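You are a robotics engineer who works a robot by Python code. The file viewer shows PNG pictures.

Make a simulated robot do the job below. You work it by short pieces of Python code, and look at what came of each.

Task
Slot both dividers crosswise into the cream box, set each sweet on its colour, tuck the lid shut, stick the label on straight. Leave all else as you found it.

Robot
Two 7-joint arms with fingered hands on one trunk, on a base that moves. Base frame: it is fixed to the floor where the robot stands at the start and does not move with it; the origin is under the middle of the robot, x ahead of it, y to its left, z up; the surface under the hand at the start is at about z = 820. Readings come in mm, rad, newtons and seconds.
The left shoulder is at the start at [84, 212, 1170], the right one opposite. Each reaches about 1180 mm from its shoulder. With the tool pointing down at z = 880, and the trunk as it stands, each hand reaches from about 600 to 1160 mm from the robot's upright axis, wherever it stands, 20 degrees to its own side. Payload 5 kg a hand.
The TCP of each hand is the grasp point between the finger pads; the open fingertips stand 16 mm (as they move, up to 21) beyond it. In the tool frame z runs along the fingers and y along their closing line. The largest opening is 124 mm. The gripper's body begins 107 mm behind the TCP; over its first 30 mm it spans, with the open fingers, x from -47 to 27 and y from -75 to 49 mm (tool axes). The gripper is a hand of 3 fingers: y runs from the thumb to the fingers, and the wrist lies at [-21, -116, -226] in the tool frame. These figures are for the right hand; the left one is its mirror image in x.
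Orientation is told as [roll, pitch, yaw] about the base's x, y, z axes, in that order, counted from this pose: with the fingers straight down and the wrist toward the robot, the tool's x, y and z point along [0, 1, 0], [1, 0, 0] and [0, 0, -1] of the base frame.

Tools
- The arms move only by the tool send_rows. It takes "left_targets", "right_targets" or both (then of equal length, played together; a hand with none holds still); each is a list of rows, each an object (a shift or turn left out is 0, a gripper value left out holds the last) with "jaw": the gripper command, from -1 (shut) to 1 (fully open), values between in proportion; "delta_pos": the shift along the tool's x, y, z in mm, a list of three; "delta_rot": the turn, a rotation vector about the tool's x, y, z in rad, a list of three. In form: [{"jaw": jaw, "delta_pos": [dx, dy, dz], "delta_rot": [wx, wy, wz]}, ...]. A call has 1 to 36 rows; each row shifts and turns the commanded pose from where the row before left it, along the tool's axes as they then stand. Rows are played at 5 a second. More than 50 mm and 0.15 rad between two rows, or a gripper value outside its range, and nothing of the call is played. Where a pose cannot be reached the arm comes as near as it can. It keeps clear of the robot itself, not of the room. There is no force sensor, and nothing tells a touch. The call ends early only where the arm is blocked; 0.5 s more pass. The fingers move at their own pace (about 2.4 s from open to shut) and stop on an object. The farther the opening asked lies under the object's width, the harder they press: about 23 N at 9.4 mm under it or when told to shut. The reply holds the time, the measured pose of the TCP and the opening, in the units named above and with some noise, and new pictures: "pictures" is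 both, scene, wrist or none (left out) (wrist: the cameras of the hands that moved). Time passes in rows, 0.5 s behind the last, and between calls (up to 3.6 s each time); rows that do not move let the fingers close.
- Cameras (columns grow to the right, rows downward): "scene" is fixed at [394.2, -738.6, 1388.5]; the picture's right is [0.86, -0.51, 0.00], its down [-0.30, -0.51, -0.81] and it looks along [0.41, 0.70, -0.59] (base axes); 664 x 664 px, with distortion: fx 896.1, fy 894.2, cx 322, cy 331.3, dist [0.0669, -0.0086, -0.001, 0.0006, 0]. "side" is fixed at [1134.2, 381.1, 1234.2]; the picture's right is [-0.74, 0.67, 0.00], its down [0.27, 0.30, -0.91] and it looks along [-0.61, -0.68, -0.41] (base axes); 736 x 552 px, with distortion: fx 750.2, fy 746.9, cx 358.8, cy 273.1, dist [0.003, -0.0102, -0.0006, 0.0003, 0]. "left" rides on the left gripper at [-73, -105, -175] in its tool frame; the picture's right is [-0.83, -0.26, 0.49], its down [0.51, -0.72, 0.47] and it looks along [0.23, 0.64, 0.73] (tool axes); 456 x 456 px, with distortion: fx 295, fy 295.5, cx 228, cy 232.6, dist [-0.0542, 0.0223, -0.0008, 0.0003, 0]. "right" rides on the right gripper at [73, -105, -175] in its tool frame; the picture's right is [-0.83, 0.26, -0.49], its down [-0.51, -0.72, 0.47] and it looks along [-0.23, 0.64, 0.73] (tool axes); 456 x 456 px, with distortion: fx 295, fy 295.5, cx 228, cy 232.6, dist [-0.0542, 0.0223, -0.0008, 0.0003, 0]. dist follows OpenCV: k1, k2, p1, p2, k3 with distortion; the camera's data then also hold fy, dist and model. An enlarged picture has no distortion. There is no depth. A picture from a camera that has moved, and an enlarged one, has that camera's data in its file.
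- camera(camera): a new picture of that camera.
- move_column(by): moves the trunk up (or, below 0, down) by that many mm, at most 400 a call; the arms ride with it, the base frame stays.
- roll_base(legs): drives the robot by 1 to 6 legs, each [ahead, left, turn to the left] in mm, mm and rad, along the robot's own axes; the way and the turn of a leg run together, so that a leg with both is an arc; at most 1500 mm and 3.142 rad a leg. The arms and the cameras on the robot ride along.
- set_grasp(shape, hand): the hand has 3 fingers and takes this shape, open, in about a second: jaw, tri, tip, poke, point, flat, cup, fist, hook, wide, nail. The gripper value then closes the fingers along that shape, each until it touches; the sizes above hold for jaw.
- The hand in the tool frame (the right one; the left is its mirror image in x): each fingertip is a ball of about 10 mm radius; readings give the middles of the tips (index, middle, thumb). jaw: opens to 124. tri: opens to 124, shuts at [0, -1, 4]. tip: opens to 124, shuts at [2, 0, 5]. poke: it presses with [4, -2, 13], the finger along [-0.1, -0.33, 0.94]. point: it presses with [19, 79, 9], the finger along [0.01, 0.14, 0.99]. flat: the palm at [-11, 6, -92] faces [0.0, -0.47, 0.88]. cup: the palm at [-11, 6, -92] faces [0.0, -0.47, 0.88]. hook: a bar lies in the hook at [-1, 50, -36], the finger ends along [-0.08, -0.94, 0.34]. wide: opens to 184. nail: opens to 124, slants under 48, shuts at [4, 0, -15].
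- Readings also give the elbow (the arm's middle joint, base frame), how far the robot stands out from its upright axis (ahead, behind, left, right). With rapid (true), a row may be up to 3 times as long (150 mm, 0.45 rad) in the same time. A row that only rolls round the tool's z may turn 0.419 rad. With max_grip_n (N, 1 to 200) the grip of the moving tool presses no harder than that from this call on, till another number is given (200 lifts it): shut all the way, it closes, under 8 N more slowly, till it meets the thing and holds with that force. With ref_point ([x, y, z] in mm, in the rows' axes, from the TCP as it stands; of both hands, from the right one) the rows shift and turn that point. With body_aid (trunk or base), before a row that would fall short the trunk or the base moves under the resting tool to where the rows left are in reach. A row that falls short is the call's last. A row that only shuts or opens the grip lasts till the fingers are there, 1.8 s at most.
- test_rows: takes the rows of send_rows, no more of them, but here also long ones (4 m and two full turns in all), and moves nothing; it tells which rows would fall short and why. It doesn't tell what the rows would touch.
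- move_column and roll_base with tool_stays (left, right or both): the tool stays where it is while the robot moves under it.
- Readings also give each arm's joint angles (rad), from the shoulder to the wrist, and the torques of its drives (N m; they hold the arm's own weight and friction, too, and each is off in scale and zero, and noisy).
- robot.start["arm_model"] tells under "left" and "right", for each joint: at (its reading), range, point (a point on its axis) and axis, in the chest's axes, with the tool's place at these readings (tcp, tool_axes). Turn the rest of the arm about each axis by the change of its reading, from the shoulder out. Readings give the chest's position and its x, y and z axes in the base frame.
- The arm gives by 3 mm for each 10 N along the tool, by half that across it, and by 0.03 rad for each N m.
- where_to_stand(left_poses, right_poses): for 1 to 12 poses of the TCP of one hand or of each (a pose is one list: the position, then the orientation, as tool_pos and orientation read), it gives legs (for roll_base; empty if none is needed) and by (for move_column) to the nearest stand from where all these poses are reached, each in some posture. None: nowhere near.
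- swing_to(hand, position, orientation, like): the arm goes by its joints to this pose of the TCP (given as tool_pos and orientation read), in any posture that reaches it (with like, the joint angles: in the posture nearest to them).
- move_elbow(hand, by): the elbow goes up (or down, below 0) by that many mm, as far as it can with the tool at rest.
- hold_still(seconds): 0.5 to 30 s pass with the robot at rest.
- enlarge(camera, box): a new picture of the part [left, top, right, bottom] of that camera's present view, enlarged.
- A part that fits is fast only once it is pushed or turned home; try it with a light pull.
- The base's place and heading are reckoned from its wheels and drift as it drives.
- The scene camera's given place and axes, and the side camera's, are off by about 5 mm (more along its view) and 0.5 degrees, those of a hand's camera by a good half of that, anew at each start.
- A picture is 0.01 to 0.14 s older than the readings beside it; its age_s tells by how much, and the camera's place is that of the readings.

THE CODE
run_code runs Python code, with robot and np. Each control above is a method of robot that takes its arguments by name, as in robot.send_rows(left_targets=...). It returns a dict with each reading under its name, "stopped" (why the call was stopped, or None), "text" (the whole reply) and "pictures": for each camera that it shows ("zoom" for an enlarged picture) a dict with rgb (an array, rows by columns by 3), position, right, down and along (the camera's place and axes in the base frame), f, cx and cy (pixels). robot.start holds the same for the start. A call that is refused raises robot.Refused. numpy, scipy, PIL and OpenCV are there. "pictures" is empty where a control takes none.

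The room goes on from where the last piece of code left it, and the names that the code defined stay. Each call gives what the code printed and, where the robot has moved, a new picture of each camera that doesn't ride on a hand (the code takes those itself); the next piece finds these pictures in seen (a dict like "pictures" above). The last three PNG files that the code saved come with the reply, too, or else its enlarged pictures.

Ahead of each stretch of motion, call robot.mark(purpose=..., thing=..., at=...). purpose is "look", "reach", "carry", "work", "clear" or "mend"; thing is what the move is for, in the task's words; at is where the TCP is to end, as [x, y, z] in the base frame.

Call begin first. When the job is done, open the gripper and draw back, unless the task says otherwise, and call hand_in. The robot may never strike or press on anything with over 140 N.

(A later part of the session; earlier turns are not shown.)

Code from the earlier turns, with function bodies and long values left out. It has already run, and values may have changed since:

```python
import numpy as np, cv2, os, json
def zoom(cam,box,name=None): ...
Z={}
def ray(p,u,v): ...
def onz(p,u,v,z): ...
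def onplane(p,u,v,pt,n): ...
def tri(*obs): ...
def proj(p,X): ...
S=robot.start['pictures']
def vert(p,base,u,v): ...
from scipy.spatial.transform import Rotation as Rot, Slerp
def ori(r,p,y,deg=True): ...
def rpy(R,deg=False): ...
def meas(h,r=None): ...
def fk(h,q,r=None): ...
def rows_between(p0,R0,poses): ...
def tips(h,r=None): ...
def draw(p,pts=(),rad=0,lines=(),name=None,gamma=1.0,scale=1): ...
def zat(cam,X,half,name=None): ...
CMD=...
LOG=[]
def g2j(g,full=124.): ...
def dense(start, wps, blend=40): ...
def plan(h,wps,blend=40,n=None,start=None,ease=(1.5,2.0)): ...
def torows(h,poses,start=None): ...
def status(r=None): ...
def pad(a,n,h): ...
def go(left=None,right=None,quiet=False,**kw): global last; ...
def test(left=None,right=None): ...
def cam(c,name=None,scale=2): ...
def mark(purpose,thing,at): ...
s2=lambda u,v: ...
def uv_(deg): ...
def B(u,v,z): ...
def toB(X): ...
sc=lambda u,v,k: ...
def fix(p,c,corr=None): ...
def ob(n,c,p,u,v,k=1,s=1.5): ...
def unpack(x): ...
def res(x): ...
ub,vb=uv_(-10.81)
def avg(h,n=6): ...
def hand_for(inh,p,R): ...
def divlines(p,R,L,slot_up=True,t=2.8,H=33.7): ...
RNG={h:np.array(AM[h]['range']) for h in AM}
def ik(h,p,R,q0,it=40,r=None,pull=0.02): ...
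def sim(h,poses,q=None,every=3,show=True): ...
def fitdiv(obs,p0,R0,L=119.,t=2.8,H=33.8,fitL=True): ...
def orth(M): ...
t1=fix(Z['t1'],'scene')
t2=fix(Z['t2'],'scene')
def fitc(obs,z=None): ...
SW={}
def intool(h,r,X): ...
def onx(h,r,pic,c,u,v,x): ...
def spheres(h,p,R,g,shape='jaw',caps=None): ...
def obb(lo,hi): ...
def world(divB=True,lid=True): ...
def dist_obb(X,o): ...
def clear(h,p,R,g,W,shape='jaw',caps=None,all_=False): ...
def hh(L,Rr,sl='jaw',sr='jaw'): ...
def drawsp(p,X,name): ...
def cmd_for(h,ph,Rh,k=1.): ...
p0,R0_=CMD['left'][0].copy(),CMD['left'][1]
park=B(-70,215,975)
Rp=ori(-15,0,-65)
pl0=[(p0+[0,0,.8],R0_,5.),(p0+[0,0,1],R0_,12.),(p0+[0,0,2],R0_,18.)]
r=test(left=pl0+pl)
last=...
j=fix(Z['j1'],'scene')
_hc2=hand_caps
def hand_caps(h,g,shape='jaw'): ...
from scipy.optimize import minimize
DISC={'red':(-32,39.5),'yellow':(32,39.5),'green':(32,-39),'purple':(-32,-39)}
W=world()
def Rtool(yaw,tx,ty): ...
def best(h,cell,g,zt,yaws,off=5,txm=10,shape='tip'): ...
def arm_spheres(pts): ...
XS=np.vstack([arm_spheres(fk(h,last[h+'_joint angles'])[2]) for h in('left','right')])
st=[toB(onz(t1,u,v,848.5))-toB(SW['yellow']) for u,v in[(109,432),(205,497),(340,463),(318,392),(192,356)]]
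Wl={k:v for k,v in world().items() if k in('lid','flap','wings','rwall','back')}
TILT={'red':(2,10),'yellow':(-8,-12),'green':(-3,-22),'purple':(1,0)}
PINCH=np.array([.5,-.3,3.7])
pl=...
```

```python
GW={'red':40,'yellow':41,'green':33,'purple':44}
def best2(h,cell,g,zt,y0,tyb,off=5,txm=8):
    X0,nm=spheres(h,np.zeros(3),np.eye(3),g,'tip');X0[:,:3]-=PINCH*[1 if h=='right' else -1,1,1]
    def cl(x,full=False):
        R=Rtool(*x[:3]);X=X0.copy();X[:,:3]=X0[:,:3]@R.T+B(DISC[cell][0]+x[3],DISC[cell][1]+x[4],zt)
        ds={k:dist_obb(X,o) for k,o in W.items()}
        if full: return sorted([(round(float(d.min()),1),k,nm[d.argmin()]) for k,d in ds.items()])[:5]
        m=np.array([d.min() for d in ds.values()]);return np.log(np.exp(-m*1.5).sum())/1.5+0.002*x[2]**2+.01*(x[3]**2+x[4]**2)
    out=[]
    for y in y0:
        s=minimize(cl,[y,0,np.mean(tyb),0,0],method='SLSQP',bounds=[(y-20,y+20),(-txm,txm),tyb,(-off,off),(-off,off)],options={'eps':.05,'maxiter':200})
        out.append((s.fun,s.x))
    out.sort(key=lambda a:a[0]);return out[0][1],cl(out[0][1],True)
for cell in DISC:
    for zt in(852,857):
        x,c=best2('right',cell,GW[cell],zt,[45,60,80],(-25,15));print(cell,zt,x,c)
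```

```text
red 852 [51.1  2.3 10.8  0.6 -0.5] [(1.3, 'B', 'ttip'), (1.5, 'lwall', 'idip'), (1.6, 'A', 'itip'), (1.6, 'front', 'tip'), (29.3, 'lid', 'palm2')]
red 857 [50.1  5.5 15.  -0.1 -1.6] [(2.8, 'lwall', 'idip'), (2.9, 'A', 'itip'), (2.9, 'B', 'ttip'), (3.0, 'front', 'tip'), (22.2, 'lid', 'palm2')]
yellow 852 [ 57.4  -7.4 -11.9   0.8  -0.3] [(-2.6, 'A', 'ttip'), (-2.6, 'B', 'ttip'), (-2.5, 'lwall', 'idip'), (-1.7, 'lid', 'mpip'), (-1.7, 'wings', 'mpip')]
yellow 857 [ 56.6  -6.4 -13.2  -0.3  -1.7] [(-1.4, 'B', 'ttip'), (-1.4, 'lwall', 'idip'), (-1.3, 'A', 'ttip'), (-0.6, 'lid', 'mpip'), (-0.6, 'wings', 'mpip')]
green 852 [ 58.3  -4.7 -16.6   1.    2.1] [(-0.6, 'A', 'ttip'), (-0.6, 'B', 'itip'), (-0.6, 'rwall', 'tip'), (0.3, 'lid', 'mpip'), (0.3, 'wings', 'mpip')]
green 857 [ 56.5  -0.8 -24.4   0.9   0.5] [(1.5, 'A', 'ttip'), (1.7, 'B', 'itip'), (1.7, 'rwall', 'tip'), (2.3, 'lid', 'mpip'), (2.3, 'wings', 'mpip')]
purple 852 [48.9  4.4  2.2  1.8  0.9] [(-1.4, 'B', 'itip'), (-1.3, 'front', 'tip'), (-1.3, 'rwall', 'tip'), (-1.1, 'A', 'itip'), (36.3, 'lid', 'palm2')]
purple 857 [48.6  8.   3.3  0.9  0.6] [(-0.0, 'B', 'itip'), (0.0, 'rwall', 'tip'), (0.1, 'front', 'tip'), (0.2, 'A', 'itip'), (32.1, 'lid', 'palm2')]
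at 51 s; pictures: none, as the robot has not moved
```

```python
PLACE={'red':(51,2.3,9,.5,-.5),'yellow':(57,-7,-12,.8,-.3),'green':(58,-4.5,-16,1,2),'purple':(49,3,2,1.5,.8)}
PYAW={'red':89,'yellow':97,'green':92,'purple':70}
def stand(dx,dy,dth=0.,r=None):
    r=dict(r or last);Rz=Rot.from_euler('z',dth,degrees=True).as_matrix()
    r['chest position']=Rz@np.array(r['chest position'])+[dx,dy,0];r['chest axes']=(Rz@np.array(r['chest axes']).T).T;return r
def swivel(h,q,dz,r=None):
    q=np.array(q,float);p,R,pts,_=fk(h,q,r);z1=pts[3][2]+dz
    for i in range(300):
        pp,RR,pts,axs=fk(h,q,r)
        if abs(pts[3][2]-z1)<4: break
        J=np.vstack([np.cross(axs,pp-pts).T/300,axs.T]);n=np.linalg.svd(J)[2][-1]
        g=np.r_[np.cross(axs[:3],pts[3]-pts[:3])[:,2],0,0,0,0]@n
        q2=q+n*.02*np.sign(g)*np.sign(z1-pts[3][2])
        q2=ik(h,p,R,q2,it=4,r=r,pull=0)[0]
        if abs(fk(h,q2,r)[2][3][2]-pts[3][2])<.05: break
        q=q2
    return q
def simr(h,poses,q,r,W,shape='tip'):
    worst=(1e9,);wh=(1e9,);err=0;mar=9;out=[]
    for i,ps in enumerate(poses):
        q,ep,er,pts=ik(h,ps[0],ps[1],q,r=r,it=15);out.append((q,pts))
        A_=arm_spheres(pts);d=min((round(float(dist_obb(A_,o).min())),k,i) for k,o in W.items());worst=min(worst,d)
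        err=max(err,ep);mar=min(mar,np.minimum(q-RNG[h][:,0],RNG[h][:,1]-q).min())
    return q,worst,round(err,1),round(mar,2),out
def pickpose(k,z=852,yaw=None):
    R=Rtool(PYAW[k] if yaw is None else yaw,*PLACE[k][1:3]);return np.r_[SW[k][:2],z]-R@PINCH,R
def placepose(k,z=852):
    R=Rtool(*PLACE[k][:3]);return B(DISC[k][0]+PLACE[k][3],DISC[k][1]+PLACE[k][4],z)-R@PINCH,R
def midR(Ra,Rb,s): return Slerp([0,1],Rot.from_matrix(np.array([Ra,Rb])))(s).as_matrix()
def carry(k):
    p,R=pickpose(k);p2,R2=placepose(k)
    return [(p+[0,0,75],R,0,25),(B(175,-205,935),midR(R,R2,.25),0,45),(B(5,-215,940),midR(R,R2,.8),0,45),(p2+[0,0,78]-6*ub,R2,0,40),(p2,R2,0,15)]
Wa={k:v for k,v in world().items() if k in('lid','flap','wings','table','rwall')}
for dx,dy,dz in[(120,0,0),(120,0,250),(150,-100,0),(150,-100,150),(150,-100,300),(100,-180,150)]:
    r=stand(dx,dy);st=[CMD['right'][0]+[dx,dy,0],CMD['right'][1],60];q=np.array(last['right_joint angles'])
    if dz: q=swivel('right',q,dz,r)
    print('---',dx,dy,dz)
    for k in('purple','red','yellow','green'):
        p,R=pickpose(k)
        w=[(B(175,-205,935),R,50),(p+[0,0,75],R,50),(p,R,50)]
        if k!='purple': w=[(st[0]+[0,0,78],None,50),(B(5,-215,940),midR(st[1],R,.2),50)]+w
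        pl=plan('right',w,start=st,blend=40)[::2]+[(p,R)];q,w1,e1,m1,o=simr('right',pl,q,r,Wa);el=o[-1][1][3];q1=q
        pl=plan('right',carry(k),start=[p,R,0],blend=40);st=list(pl[-1]);q,w2,e2,m2,o=simr('right',pl[::2]+[pl[-1]],q,r,Wa)
        print(k,w1,e1,m1,el.round(),np.round(q1,1).tolist(),'|',w2,e2,m2,o[-1][1][3].round())
for k in PLACE:
    p,R=pickpose(k);pl=plan('right',carry(k),start=[p,R,0],blend=40)
    print(k,[clear('right',x[0],x[1],GW[k],Wa,'tip')[0] for x in pl],clear('right',p,R,55,Wl,'tip'))
```

```text
--- 120 0 0
purple (69, 'wings', 9) 0.0 0.23 [ 506. -528.  974.] [1.5, 0.8, -0.7, 1.4, 1.4, -1.4, -0.6] | (72, 'wings', 0) 0.0 0.27 [ 374. -616.  978.]
red (41, 'wings', 10) 0.0 0.24 [ 633. -390. 1049.] [1.8, 0.4, -0.8, 0.7, 1.5, -1.6, -1.2] | (44, 'wings', 0) 0.0 0.31 [ 428. -579.  959.]
yellow (23, 'wings', 11) 0.0 0.34 [ 522. -499.  955.] [1.5, 0.7, -0.7, 1.4, 1.6, -1.3, -1.2] | (25, 'wings', 0) 0.0 0.29 [ 423. -561.  926.]
green (-17, 'wings', 11) 0.2 0.29 [ 575. -439.  968.] [1.6, 0.5, -0.7, 1.2, 1.4, -1.3, -1.1] | (-15, 'wings', 0) 0.0 0.27 [ 374. -601.  949.]
--- 120 0 250
purple (106, 'wings', 9) 0.0 0.04 [ 533. -551. 1251.] [-0.7, 2.3, 0.9, 1.4, 2.4, -0.7, -0.9] | (106, 'flap', 10) 0.0 0.27 [ 436. -607. 1308.]
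red (107, 'flap', 0) 43.7 0.09 [ 594. -482. 1235.] [-0.8, 2.5, 0.9, 1.1, 2.7, -1.0, -1.3] | (70, 'flap', 12) 42.1 0.09 [ 476. -600. 1234.]
yellow (71, 'flap', 0) 0.1 0.23 [ 547. -546. 1189.] [-0.9, 2.3, 1.2, 1.4, 2.4, -0.8, -1.4] | (79, 'wings', 0) 0.2 0.24 [ 486. -595. 1223.]
green (54, 'flap', 11) 0.1 0.08 [ 601. -479. 1204.] [-0.9, 2.5, 1.1, 1.2, 2.5, -0.7, -1.4] | (56, 'flap', 0) 0.1 0.09 [ 435. -624. 1247.]
--- 150 -100 0
purple (86, 'table', 9) 0.0 0.23 [ 546. -610.  962.] [1.5, 0.7, -0.7, 1.6, 1.4, -1.4, -0.4] | (69, 'table', 9) 0.0 0.17 [ 463. -667.  944.]
red (71, 'table', 0) 0.0 0.18 [ 650. -493. 1015.] [1.7, 0.4, -0.8, 1.0, 1.5, -1.6, -0.9] | (62, 'table', 12) 0.0 0.25 [ 512. -625.  937.]
yellow (47, 'wings', 11) 0.0 0.25 [ 564. -582.  951.] [1.5, 0.7, -0.8, 1.6, 1.5, -1.2, -1.0] | (39, 'table', 12) 0.0 0.16 [ 509. -609.  914.]
green (17, 'wings', 11) 0.2 0.16 [ 613. -521.  964.] [1.6, 0.5, -0.8, 1.4, 1.4, -1.2, -0.9] | (19, 'wings', 0) 0.0 0.14 [ 463. -661.  934.]
--- 150 -100 150
purple (106, 'wings', 9) 0.1 0.02 [ 584. -620. 1281.] [-0.6, 2.4, 0.8, 1.6, 2.3, -0.6, -0.6] | (106, 'flap', 10) 0.1 0.17 [ 538. -645. 1332.]
red (107, 'flap', 0) 55.0 0.09 [ 632. -579. 1184.] [-1.0, 2.5, 1.4, 1.2, 2.2, -1.1, -0.9] | (70, 'flap', 12) 49.0 0.09 [ 572. -646. 1227.]
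yellow (71, 'flap', 0) 0.2 0.2 [ 598. -622. 1193.] [-0.9, 2.4, 1.2, 1.6, 2.3, -0.6, -1.2] | (80, 'flap', 11) 0.0 0.16 [ 585. -633. 1226.]
green (78, 'flap', 11) 0.2 0.02 [ 647. -552. 1211.] [-0.9, 2.5, 1.1, 1.4, 2.3, -0.6, -1.1] | (80, 'flap', 0) 0.0 0.02 [ 537. -673. 1253.]
--- 150 -100 300
purple (106, 'wings', 9) 0.1 0.02 [ 584. -620. 1281.] [-0.6, 2.4, 0.8, 1.6, 2.3, -0.6, -0.6] | (106, 'flap', 10) 0.1 0.17 [ 538. -645. 1332.]
red (107, 'flap', 0) 55.0 0.09 [ 632. -579. 1184.] [-1.0, 2.5, 1.4, 1.2, 2.2, -1.1, -0.9] | (70, 'flap', 12) 49.0 0.09 [ 572. -646. 1227.]
yellow (71, 'flap', 0) 0.2 0.2 [ 598. -622. 1193.] [-0.9, 2.4, 1.2, 1.6, 2.3, -0.6, -1.2] | (80, 'flap', 11) 0.0 0.16 [ 585. -633. 1226.]
green (78, 'flap', 11) 0.2 0.02 [ 647. -552. 1211.] [-0.9, 2.5, 1.1, 1.4, 2.3, -0.6, -1.1] | (80, 'flap', 0) 0.0 0.02 [ 537. -673. 1253.]
--- 100 -180 150
purple (106, 'wings', 9) 0.0 0.02 [ 585. -640. 1257.] [-0.8, 2.5, 1.0, 1.5, 2.2, -0.6, -0.5] | (106, 'flap', 10) 0.2 0.01 [ 554. -644. 1340.]
red (107, 'flap', 0) 123.8 0.04 [ 568. -673. 1223.] [-0.8, 2.4, 1.3, 1.4, 2.2, -0.9, -0.8] | (70, 'flap', 12) 119.2 0.04 [ 585. -641. 1251.]
yellow (71, 'flap', 0) 0.1 0.03 [ 598. -634. 1166.] [-1.0, 2.5, 1.3, 1.4, 2.2, -0.7, -1.1] | (80, 'flap', 11) 0.0 0.03 [ 593. -634. 1229.]
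green (77, 'flap', 11) 66.9 0.01 [ 598. -628. 1221.] [-0.9, 2.6, 1.1, 1.5, 2.2, -0.4, -1.0] | (78, 'flap', 0) 64.5 0.01 [ 558. -679. 1255.]
red [28.1, 50.2, 74.0, 94.1, 96.5, 97.4, 98.4, 99.4, 70.8, 43.1, 36.4, 40.2, 17.6, 15.7, 18.1, 23.7, 29.8, 35.1, 35.6, 35.0, 33.9, 32.8, 23.6, 20.0] (158.0, 'wings', 'cam')
yellow [19.1, 28.5, 46.1, 67.7, 71.8, 70.3, 68.0, 75.6, 54.8, 34.9, 41.2, 45.2, 24.6, 19.7, 16.0, 12.2, 8.5, 4.3, 2.6, 1.3, 0.2, -0.9, -1.7, -2.0] (18.3, 'wings', 'cam')
green [28.1, 50.7, 61.8, 59.0, 64.8, 76.6, 92.6, 79.1, 72.5, 63.0, 37.6, 34.7, 47.0, 26.9, 18.5, 13.0, 7.3, 4.5, 3.0, 1.9, 0.1, -0.6, -0.6] (62.7, 'lid', 'cam')
purple [27.6, 49.8, 71.4, 89.2, 96.9, 97.4, 73.6, 45.1, 35.6, 40.1, 24.3, 26.8, 33.2, 34.7, 23.8, 13.6, 6.8, 2.2, -1.8, -1.8] (36.8, 'wings', 'cam')
at 51 s; pictures: none, as the robot has not moved
```

```python
sd=fix(S['side'],'side')
print('trunk parts',onplane(sd,580,430,[0,0,0],[0,1,0]),onplane(sd,640,450,[0,50,0],[0,1,0]),onplane(sd,690,520,[0,50,0],[0,1,0]))
pk=[list(pickpose(k)[0])+list(rpy(pickpose(k)[1])) for k in PLACE]+[list(placepose(k)[0])+list(rpy(placepose(k)[1])) for k in PLACE]
print(robot.where_to_stand(right_poses=[[float(x) for x in p] for p in pk])['text'])
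PLACE['red']=(51,2.3,5,.5,-.5)
Wa['basket']=obb([-10,-480,820],[290,-225,890])
for dx,dy,dz in[(140,-120,0),(140,-120,120),(160,-100,120)]:
    r=stand(dx,dy);st=[CMD['right'][0]+[dx,dy,0],CMD['right'][1],60];q=np.array(last['right_joint angles'])
    print('---',dx,dy,dz)
    for k in('purple','red','yellow','green'):
        p,R=pickpose(k)
        w=[(B(175,-205,935),R,50),(p+[0,0,75],R,50),(p,R,50)]
        if k!='purple': w=[(st[0]+[0,0,78],None,50),(B(5,-215,940),midR(st[1],R,.2),50)]+w
        pl=plan('right',w,start=st,blend=40)[::2]+[(p,R)];q,w1,e1,m1,o=simr('right',pl,q,r,Wa)
        if k=='purple' and dz: q=swivel('right',q,dz,r)
        el=fk('right',q,r)[2][3];q1=q
        pl=plan('right',carry(k),start=[p,R,0],blend=40);st=list(pl[-1]);q,w2,e2,m2,o=simr('right',pl[::2]+[pl[-1]],q,r,Wa)
        print(k,w1,e1,m1,el.round(),np.round(q1,1).tolist(),'|',w2,e2,m2,o[-1][1][3].round(),np.round(q,1).tolist())
```

```text
trunk parts [424.3   0.  688.6] [361.7  50.  655.4] [130.5  50.  403.4]
legs: [[225.0, -75.0, 0.0]]
by: 0.0
--- 140 -120 0
purple (46, 'basket', 9) 0.0 0.23 [ 549. -617.  963.] [1.5, 0.7, -0.8, 1.6, 1.3, -1.4, -0.4] | (50, 'basket', 0) 0.0 0.2 [ 473. -671.  940.] [1.3, 0.8, -0.8, 2.3, 1.0, -1.4, 0.5]
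red (68, 'table', 0) 0.0 0.21 [ 641. -509. 1013.] [1.7, 0.4, -0.9, 1.0, 1.5, -1.5, -0.9] | (61, 'table', 12) 0.0 0.25 [ 526. -622.  936.] [1.4, 0.7, -1.0, 2.2, 0.9, -1.4, 0.6]
yellow (34, 'basket', 11) 0.0 0.25 [ 567. -590.  957.] [1.5, 0.6, -0.8, 1.5, 1.5, -1.2, -0.9] | (38, 'basket', 0) 0.0 0.17 [ 517. -615.  917.] [1.4, 0.7, -0.9, 2.2, 0.7, -1.3, 0.3]
green (20, 'wings', 11) 0.3 0.17 [ 615. -528.  974.] [1.6, 0.5, -0.9, 1.3, 1.4, -1.2, -0.9] | (23, 'wings', 0) 0.0 0.15 [ 474. -668.  938.] [1.3, 0.8, -0.9, 2.3, 0.7, -1.3, 0.2]
--- 140 -120 120
purple (46, 'basket', 9) 0.0 0.23 [ 559. -663. 1082.] [1.8, 0.8, -1.3, 1.6, 1.6, -1.0, -0.4] | (106, 'flap', 10) 0.0 0.2 [ 502. -711. 1079.] [1.8, 1.0, -1.4, 2.3, 1.0, -1.1, 0.7]
red (107, 'flap', 0) 0.2 0.21 [ 646. -541. 1081.] [1.9, 0.5, -1.3, 1.0, 1.9, -1.3, -1.0] | (83, 'flap', 12) 0.0 0.25 [ 558. -659. 1065.] [1.8, 0.8, -1.4, 2.2, 1.0, -1.1, 0.8]
yellow (71, 'wings', 11) 0.1 0.25 [ 581. -631. 1059.] [1.8, 0.8, -1.3, 1.5, 1.8, -0.9, -1.0] | (75, 'wings', 0) 0.1 0.17 [ 553. -655. 1041.] [1.7, 0.8, -1.4, 2.2, 0.7, -1.1, 0.6]
green (50, 'wings', 11) 0.0 0.17 [ 629. -567. 1066.] [1.9, 0.6, -1.3, 1.3, 1.7, -0.9, -0.9] | (54, 'wings', 0) 0.2 0.15 [ 506. -704. 1063.] [1.7, 1.0, -1.4, 2.3, 0.7, -1.1, 0.5]
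--- 160 -100 120
purple (43, 'basket', 9) 0.0 0.23 [ 558. -662. 1078.] [1.8, 0.9, -1.3, 1.6, 1.6, -1.1, -0.4] | (106, 'flap', 10) 0.0 0.15 [ 496. -708. 1076.] [1.7, 1.1, -1.4, 2.3, 1.0, -1.1, 0.7]
red (107, 'flap', 0) 0.1 0.15 [ 650. -549. 1074.] [1.9, 0.6, -1.3, 1.1, 1.8, -1.3, -0.9] | (83, 'flap', 12) 0.0 0.2 [ 555. -658. 1057.] [1.8, 0.9, -1.4, 2.3, 1.0, -1.1, 0.7]
yellow (71, 'wings', 11) 0.1 0.2 [ 581. -632. 1054.] [1.8, 0.8, -1.3, 1.6, 1.8, -1.0, -1.0] | (74, 'wings', 0) 0.1 0.14 [ 550. -653. 1031.] [1.7, 0.9, -1.3, 2.3, 0.7, -1.1, 0.6]
green (49, 'wings', 11) 0.0 0.13 [ 631. -570. 1054.] [1.8, 0.6, -1.3, 1.4, 1.6, -0.9, -0.9] | (52, 'wings', 0) 0.1 0.11 [ 498. -700. 1052.] [1.7, 1.0, -1.3, 2.3, 0.7, -1.1, 0.4]
at 51 s; pictures: scene, side
```

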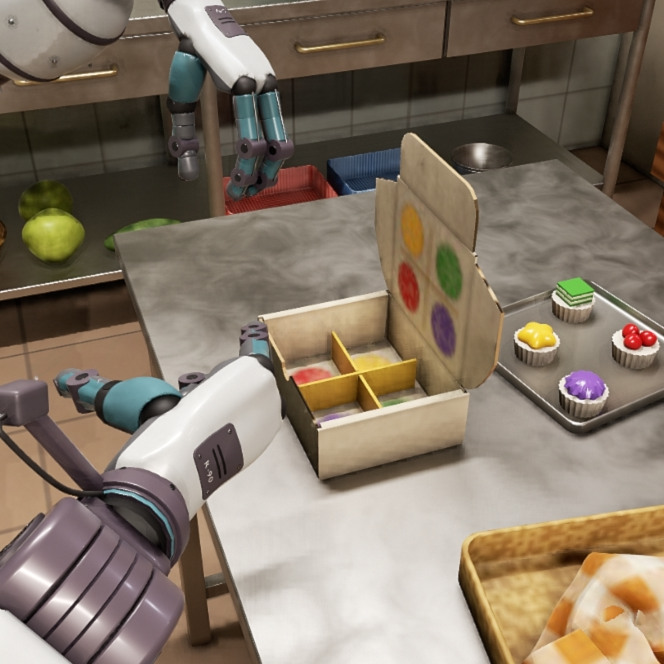

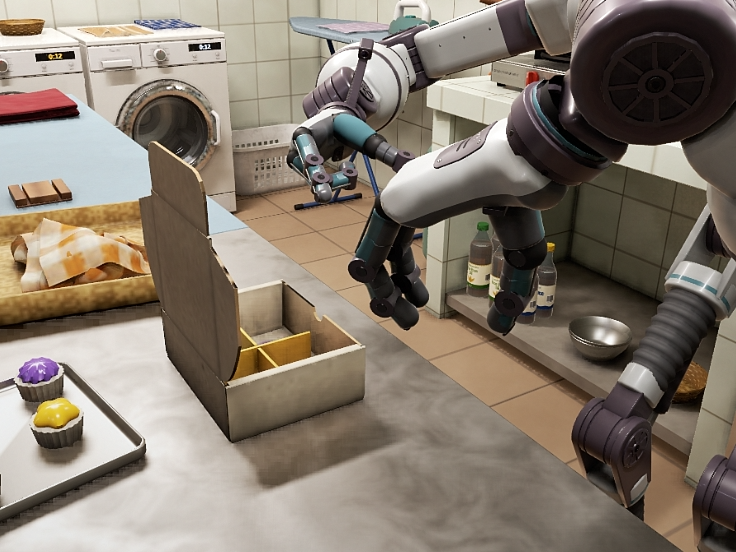

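```python
err0={h:meas(h)[0]-CMD[h][0] for h in CMD}
mark('reach','purple sweet',meas('right')[0]+[140,-120,0])
last=robot.roll_base(legs=[[140,-120,0]],tool_stays='left');LOG.append(last)
print(last['text'])
for h in CMD:
    p,R=meas(h);CMD[h][0]=p-(err0[h] if h=='right' else 0);CMD[h][1]=R
Z['m1']=zat('scene',meas('left')[0],90);draw(fix(Z['m1'],'scene'),tips('left'),10,name='a.png',gamma=.8)
Z['m2']=zat('side',meas('left')[0],130);draw(fix(Z['m2'],'side'),tips('left'),10,name='b.png',gamma=.7)
Z['m3']=zat('side',meas('right')[0],100);draw(fix(Z['m3'],'side'),tips('right'),10,name='c.png',gamma=.7)
print(Z['m1']['position'],Z['m2']['position'])
```

```text
t: 55.2
left_tool_pos: [731.4, 46.2, 977.2]
left_orientation: [-0.261, 0.0, -1.131]
left_finger_gap: 49.8
left_shape: jaw
left_fingertips: [[-9.1, 34.3, 5.4], [16.5, 33.6, 5.3], [0.1, -35.4, 3.1]]
left_joint angles: [1.339, 0.86, -0.499, 2.053, 1.663, -1.55, -0.099]
left_joint torques: [29.02, 13.98, 12.08, 1.75, 0.7, 1.7, -0.1]
left_elbow: [472.2, 444.5, 959.9]
right_tool_pos: [709.4, -341.7, 979.9]
right_orientation: [1.309, 0.005, -0.085]
right_finger_gap: 113.8
right_shape: tip
right_fingertips: [[-0.3, 66.7, 4.4], [-13.2, -3.9, -55.5], [0.1, -74.1, 1.8]]
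right_joint angles: [0.138, 1.237, 0.195, 2.306, 1.859, -0.307, 0.723]
right_joint torques: [7.79, 27.78, 15.05, 9.22, 0.42, 1.39, -0.02]
right_elbow: [198.8, -786.4, 1020.3]
trunk travel left (down, up): [-363.0, 200.0]
robot x, y, heading: [136.8, -123.7, 0.005]
stands out: [673.0, 282.0, 661.0, 759.0]
chest position: [206.9, -120.7, 1180.4]
chest axes: [[0.8492, 0.0027, -0.528], [-0.0034, 1.0, -0.0003], [0.528, 0.0021, 0.8492]]
[ 394.2 -738.6 1388.5] [1134.2  381.1 1234.2]
at 58 s; pictures: scene, side, a.png, b.png, c.png
```

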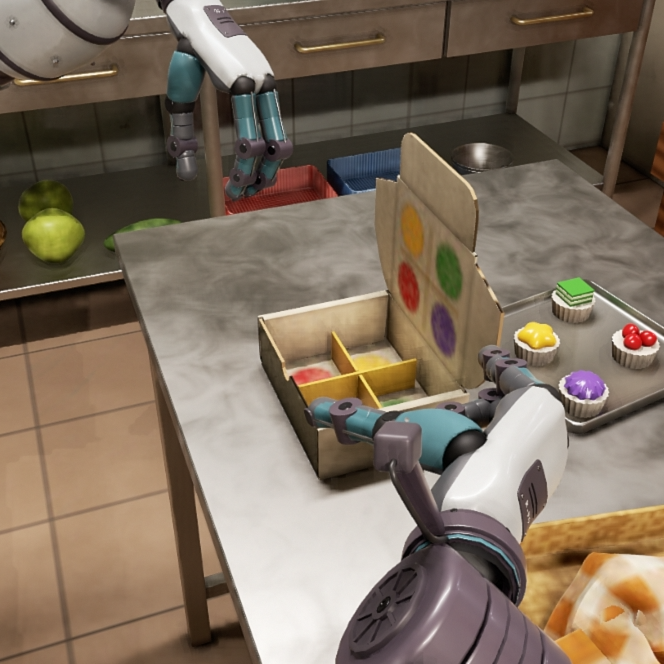

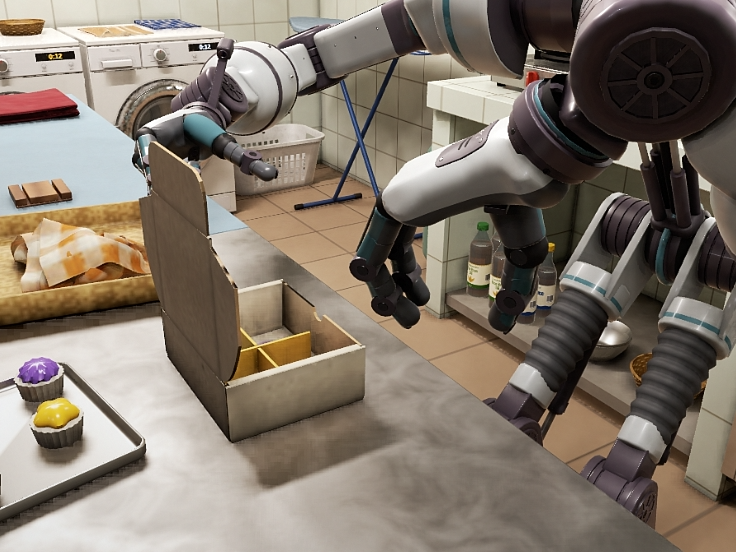

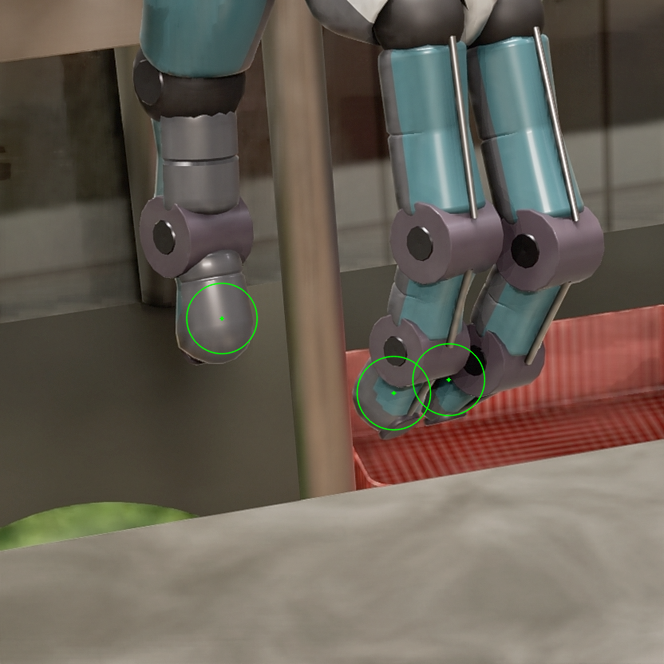

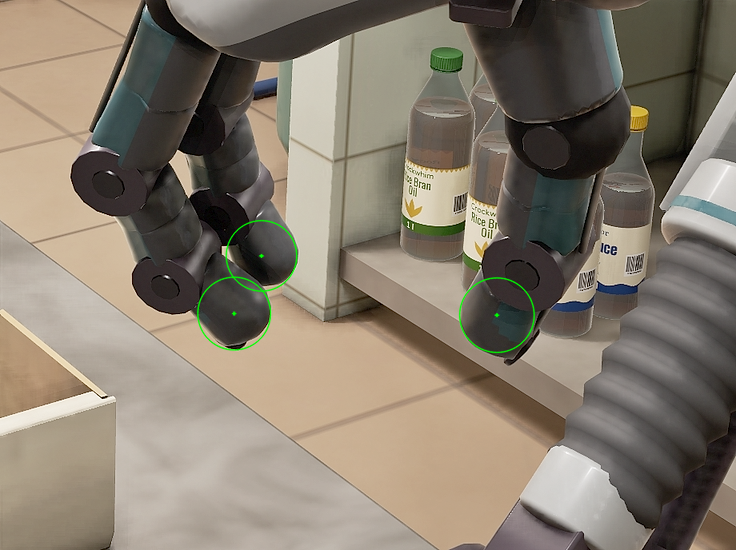

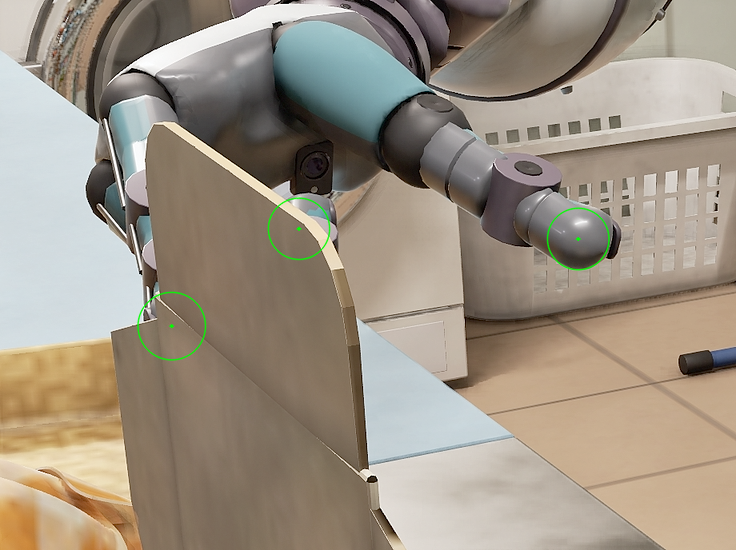

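```python
def chk(h,pl,W,shape='tip',g=None):
    q=np.array(last[h+'_joint angles']);q,w,e,m,o=simr(h,pl,q,last,W)
    c=[clear(h,x[0],x[1],x[2] if g is None else g,W,shape) for x in pl];i=int(np.argmin([x[0] for x in c]))
    print('hand',[round(x[0]) for x in c],c[i],'arm',w,'ik err',e,'margin',m,'elbow',o[-1][1][3].round())
p,R=pickpose('purple');R0_=CMD['right'][1]
hov=p+[0,0,38]
pl=plan('right',[(B(70,-235,975),midR(R0_,R,.55),70,45),(B(185,-150,935),R,56,40),(hov,R,54,25)],blend=[60,40])
chk('right',pl,Wa);r=test(right=pl)
```

```text
hand [26, 27, 32, 37, 44, 49, 54, 57, 56, 52, 46, 43, 45, 51, 62, 69, 60, 57] (25.7, 'wings', 'itip') arm (63, 'basket', 17) ik err 0.0 margin 0.23 elbow [ 559. -617.  977.]
18 rows: every row is in reach
right fingertips at the last pose, as now bent (base frame): [[976.0, -239.0, 886.0], [954.0, -305.0, 950.0], [904.0, -359.0, 896.0]]
at 60 s; pictures: scene, side
```

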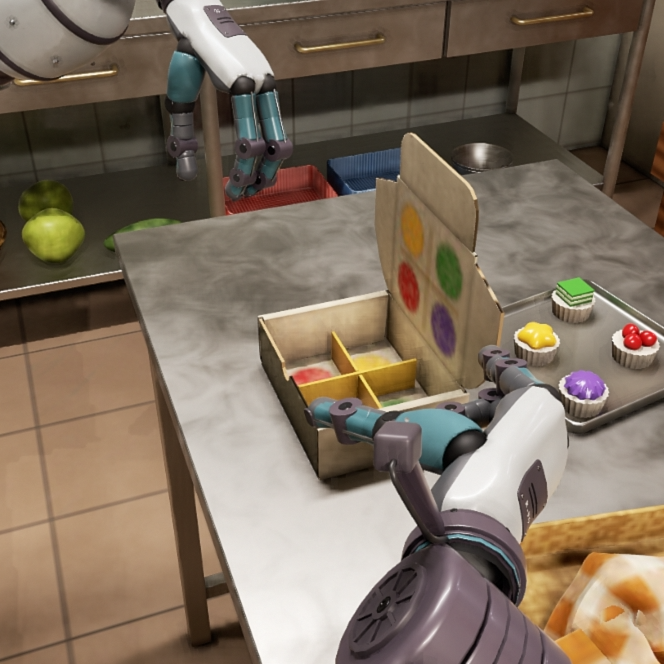

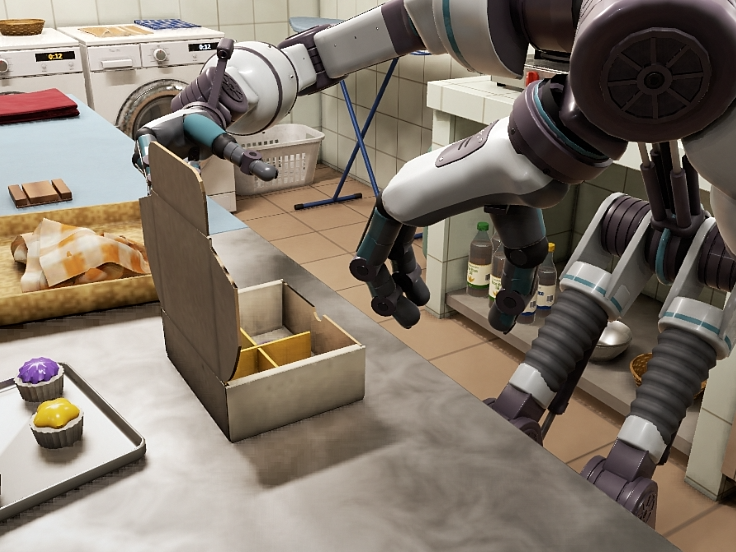

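```python
mark('reach','purple sweet',p)
go(right=pl)
if last['right_elbow'][2]<1040:
    last=robot.move_elbow(hand='right',by=float(1085-last['right_elbow'][2]));LOG.append(last);status()
Z['n1']=zat('side',SW['purple']+[0,0,35],95);draw(fix(Z['n1'],'side'),tips('right'),10,name='a.png',gamma=.8)
Z['n2']=zat('scene',SW['purple']+[0,0,35],90);draw(fix(Z['n2'],'scene'),tips('right'),10,name='b.png',gamma=.8)
Hn=cam('right');draw(fix(Hn,'right'),list(SW.values()),23,name='c.png',scale=2)
```

```text
left pos [730.7  46.7 975.8] rpy [-15.    0.1 -64.8] err [-0.7  0.5 -1.4] [0.1 0.  0. ] gap 49.8 elbow [472.2, 444.5, 959.9] 
   q [1.339, 0.86, -0.499, 2.053, 1.663, -1.55, -0.099] tau [28.71, 13.96, 12.3, 2.13, 0.72, 1.72, -0.05] 
   tips [[-9.1, 34.3, 5.4], [16.5, 33.6, 5.3], [0.1, -35.4, 3.1]]
right pos [ 941.2 -295.4  893.4] rpy [ 2.   2.8 59.4] err [-1.8 -0.2 -0.3] [ 0.2 -0.1  0.1] gap 55.1 elbow [556.8, -617.2, 971.2] 
   q [1.522, 0.688, -0.737, 1.6, 1.344, -1.417, -0.368] tau [28.11, 8.5, 15.91, 9.71, 0.81, 0.94, 0.09] 
   tips [[0.5, 36.5, 5.2], [-13.2, -4.2, -57.5], [0.5, -38.1, 3.0]]
t 65.1 chest [206.4, -121.3, 1179.8] base [136.8, -123.8, 0.005] stopped None
left pos [730.5  47.  975.5] rpy [-15.    0.1 -64.8] err [-0.9  0.8 -1.7] [0.1 0.  0. ] gap 49.8 elbow [472.2, 444.5, 959.9] 
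   q [1.339, 0.86, -0.499, 2.053, 1.663, -1.55, -0.099] tau [29.92, 13.76, 12.57, 2.82, 0.73, 1.58, -0.05] 
   tips [[-9.1, 34.3, 5.4], [16.5, 33.6, 5.3], [0.1, -35.4, 3.1]]
right pos [ 941.2 -295.3  893.9] rpy [ 1.8  2.9 59.2] err [-1.8 -0.1  0.2] [-0.  -0.3 -0. ] gap 55.1 elbow [560.0, -663.0, 1077.9] 
   q [1.827, 0.836, -1.23, 1.6, 1.593, -1.133, -0.337] tau [28.08, 4.8, 18.17, 4.02, 0.91, 1.06, 0.03] 
   tips [[0.5, 36.5, 5.2], [-13.2, -4.2, -57.5], [0.5, -38.1, 3.0]]
t 66.5 chest [206.2, -121.0, 1179.7] base [136.8, -123.8, 0.005] stopped None
at 66 s; pictures: scene, side, a.png, b.png, c.png
```

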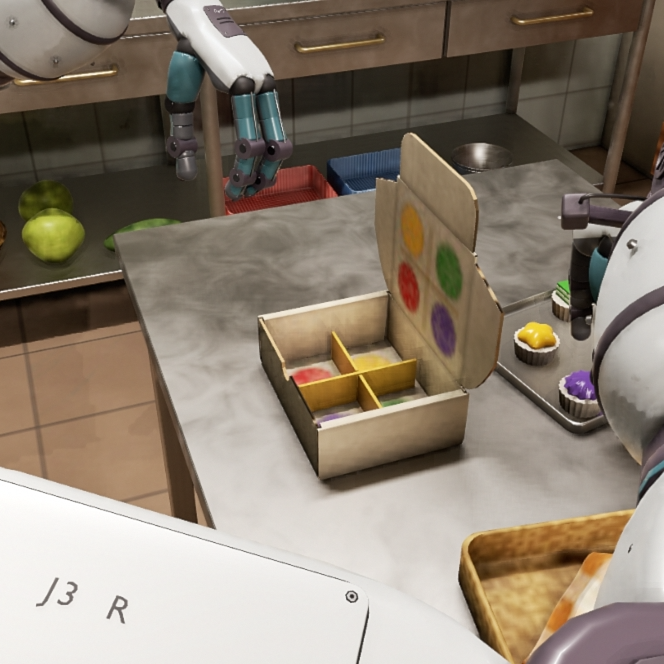

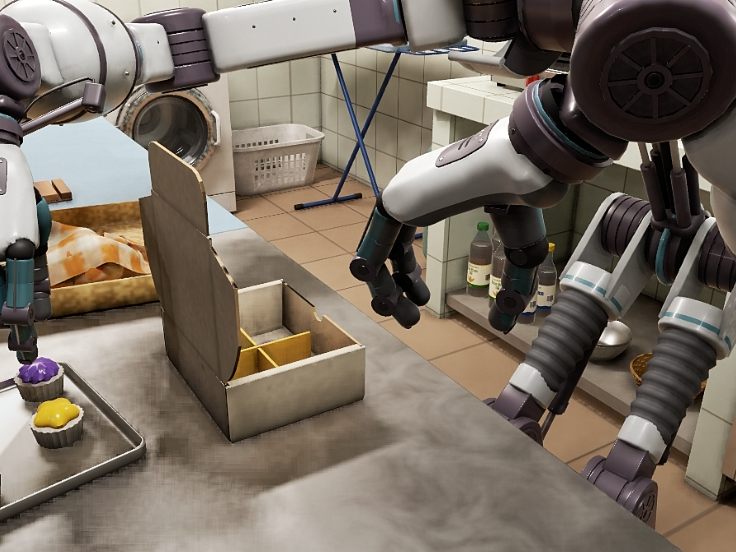

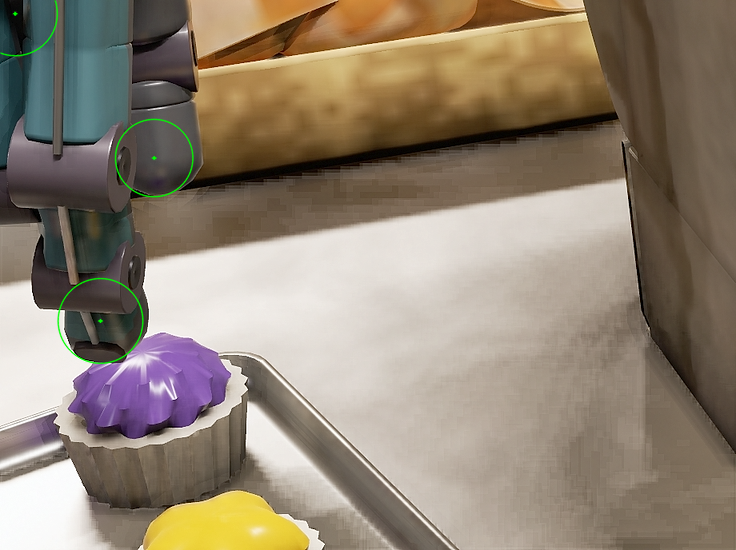

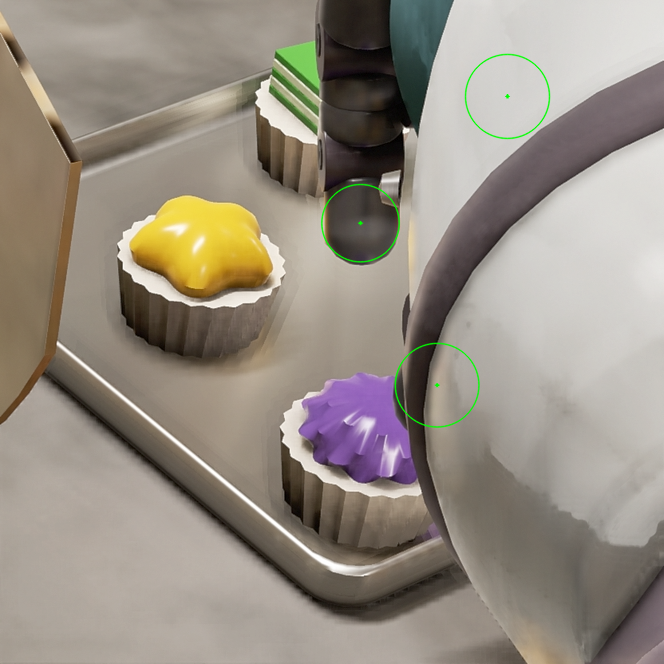

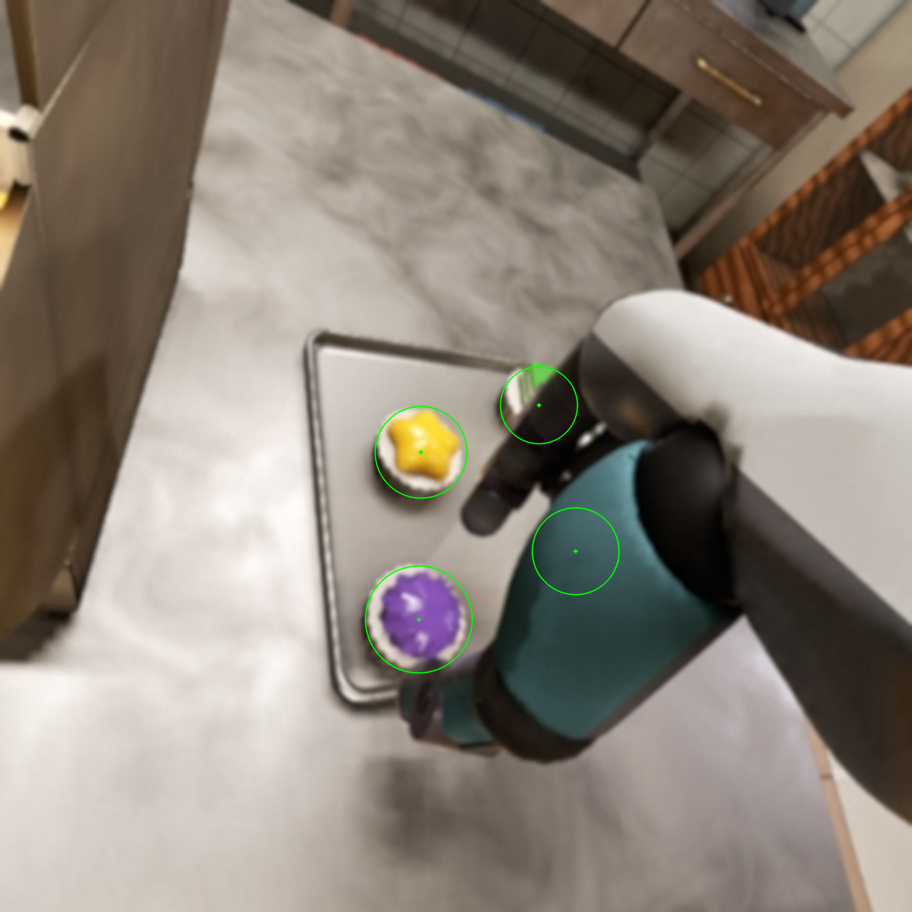

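```python
PINCH=np.array([.5,-.6,4.0])
def pickpose(k,z=852.3,yaw=None,tx=-2.):
    R=Rtool(PYAW[k] if yaw is None else yaw,tx,PLACE[k][2]);return np.r_[SW[k][:2],z]-R@PINCH,R
p,R=pickpose('purple');pc,Rc=cmd_for('right',p,R,.8)
pl=plan('right',[(pc+[0,0,18],Rc,52,14),(pc,None,50,10)],blend=5)
mark('reach','purple sweet',pc)
go(right=pl+[(pc,Rc,0.)],max_grip_n=4)
print(tips('right'))
Z['n3']=zat('side',SW['purple']+[0,0,15],60);draw(fix(Z['n3'],'side'),name='a.png',gamma=.8)
Z['n4']=zat('scene',SW['purple']+[0,0,15],60);draw(fix(Z['n4'],'scene'),name='b.png',gamma=.8)
Z['n5']=zoom('right',[160,220,310,370]);draw(Z['n5'],name='c.png',scale=1.5,gamma=.8)
```

```text
left pos [730.6  46.9 975.8] rpy [-15.    0.  -64.8] err [-0.8  0.7 -1.4] [0. 0. 0.] gap 49.8 elbow [472.2, 444.5, 959.9] 
   q [1.34, 0.86, -0.497, 2.053, 1.663, -1.55, -0.099] tau [29.02, 13.65, 11.79, 2.69, 0.66, 1.66, -0.08] 
   tips [[-9.1, 34.3, 5.4], [16.5, 33.6, 5.3], [0.1, -35.4, 3.1]]
right pos [ 942.8 -296.   858.7] rpy [ 1.9 -1.9 59.4] err [-1.6 -0.8  2.6] [-0.1 -0.2  0.3] gap 28.1 elbow [545.9, -670.8, 1051.5] 
   q [1.751, 0.862, -1.216, 1.606, 1.609, -1.014, -0.4] tau [26.67, 6.01, 17.22, 4.76, 0.78, 0.69, 0.14] 
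   tips [[1.9, 21.9, 5.6], [-12.2, -5.6, -63.9], [0.2, -25.8, 3.8]]
t 69.4 chest [206.4, -121.1, 1179.3] base [136.8, -123.8, 0.005] stopped None
[[ 952.2 -275.9  853.9]
 [ 951.2 -309.9  921.9]
 [ 929.5 -317.9  854.1]]
at 69 s; pictures: scene, side, a.png, b.png, c.png
```

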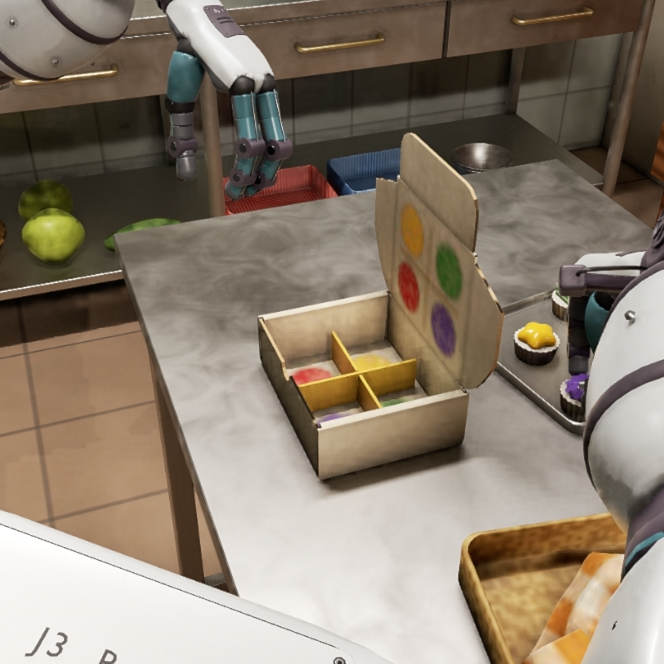

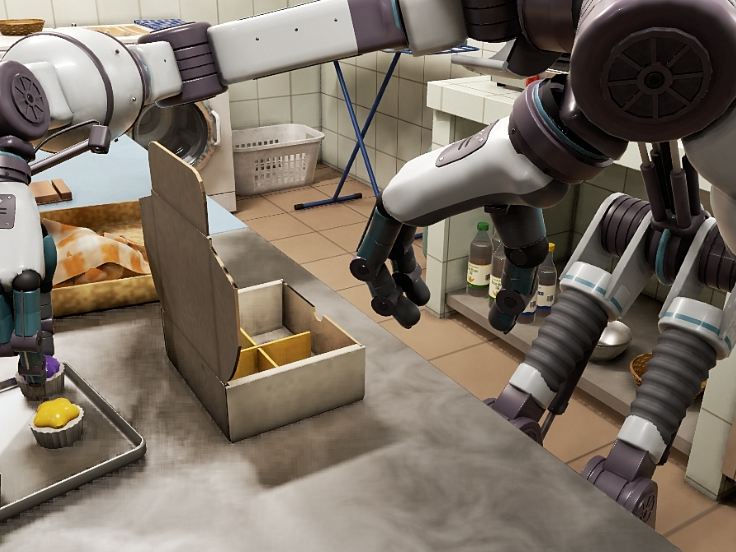

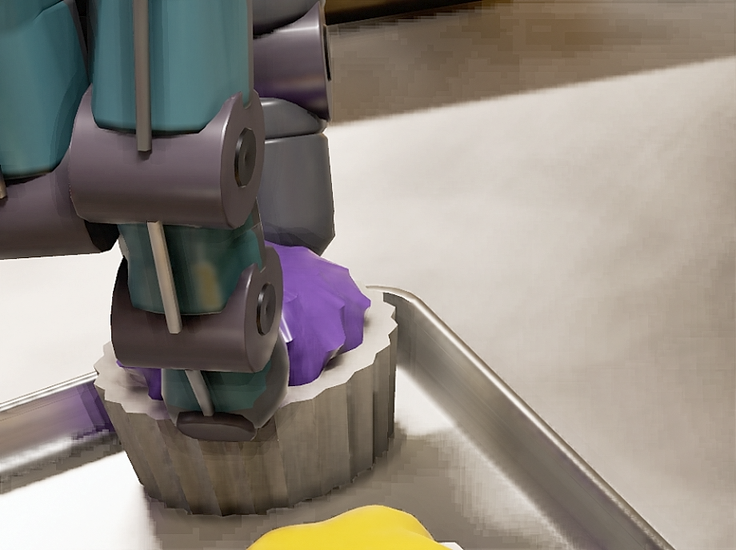

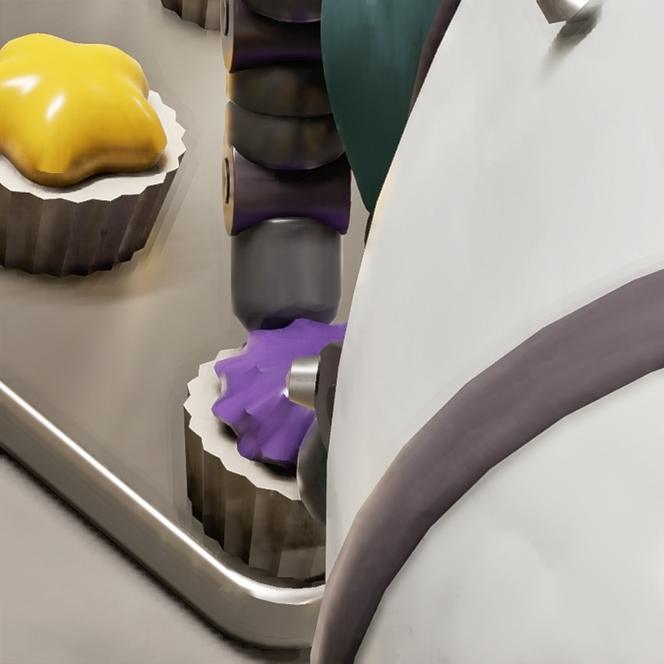

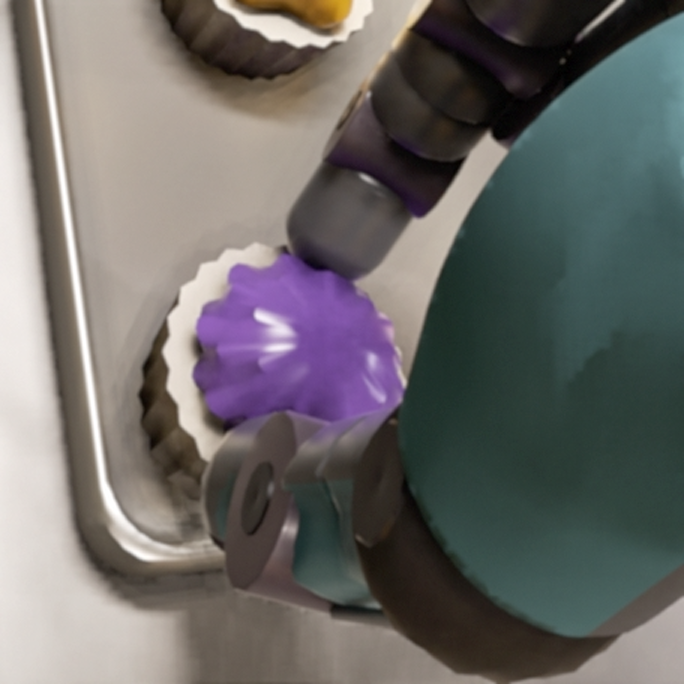

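```python
p0,R0_=CMD['right'][0].copy(),CMD['right'][1]
mark('carry','purple sweet',placepose('purple')[0])
go(right=[(p0+[0,0,z],R0_,0.) for z in(3,8,16,26)])
print(tips('right'))
Z['n3']=zat('side',SW['purple']+[0,0,25],60);draw(fix(Z['n3'],'side'),name='a.png',gamma=.8)
Z['n5']=zoom('right',[160,220,310,370]);draw(Z['n5'],name='c.png',scale=1.5,gamma=.8)
```

```text
left pos [730.7  46.9 975.7] rpy [-15.    0.  -64.8] err [-0.7  0.7 -1.5] [0. 0. 0.] gap 49.8 elbow [472.2, 444.5, 959.9] 
   q [1.34, 0.86, -0.497, 2.053, 1.663, -1.55, -0.099] tau [28.76, 13.58, 13.13, 2.43, 0.73, 1.6, -0.11] 
   tips [[-9.1, 34.3, 5.4], [16.5, 33.6, 5.3], [0.1, -35.4, 3.1]]
right pos [ 943.2 -295.3  882.9] rpy [ 1.9 -1.9 59.4] err [-1.2 -0.1  0.8] [-0.1 -0.2  0.3] gap 13.3 elbow [545.2, -672.9, 1067.8] 
   q [1.775, 0.864, -1.199, 1.616, 1.616, -1.049, -0.38] tau [27.63, 5.03, 18.4, 4.66, 0.97, 0.93, 0.08] 
   tips [[2.6, 15.8, 6.0], [-13.1, -4.4, -57.0], [-0.2, -20.7, 4.4]]
t 70.8 chest [207.1, -121.8, 1179.4] base [136.8, -123.8, 0.005] stopped None
[[ 948.9 -280.1  877.5]
 [ 952.9 -308.3  939.3]
 [ 932.8 -313.   877.8]]
at 71 s; pictures: scene, side, a.png, c.png
```

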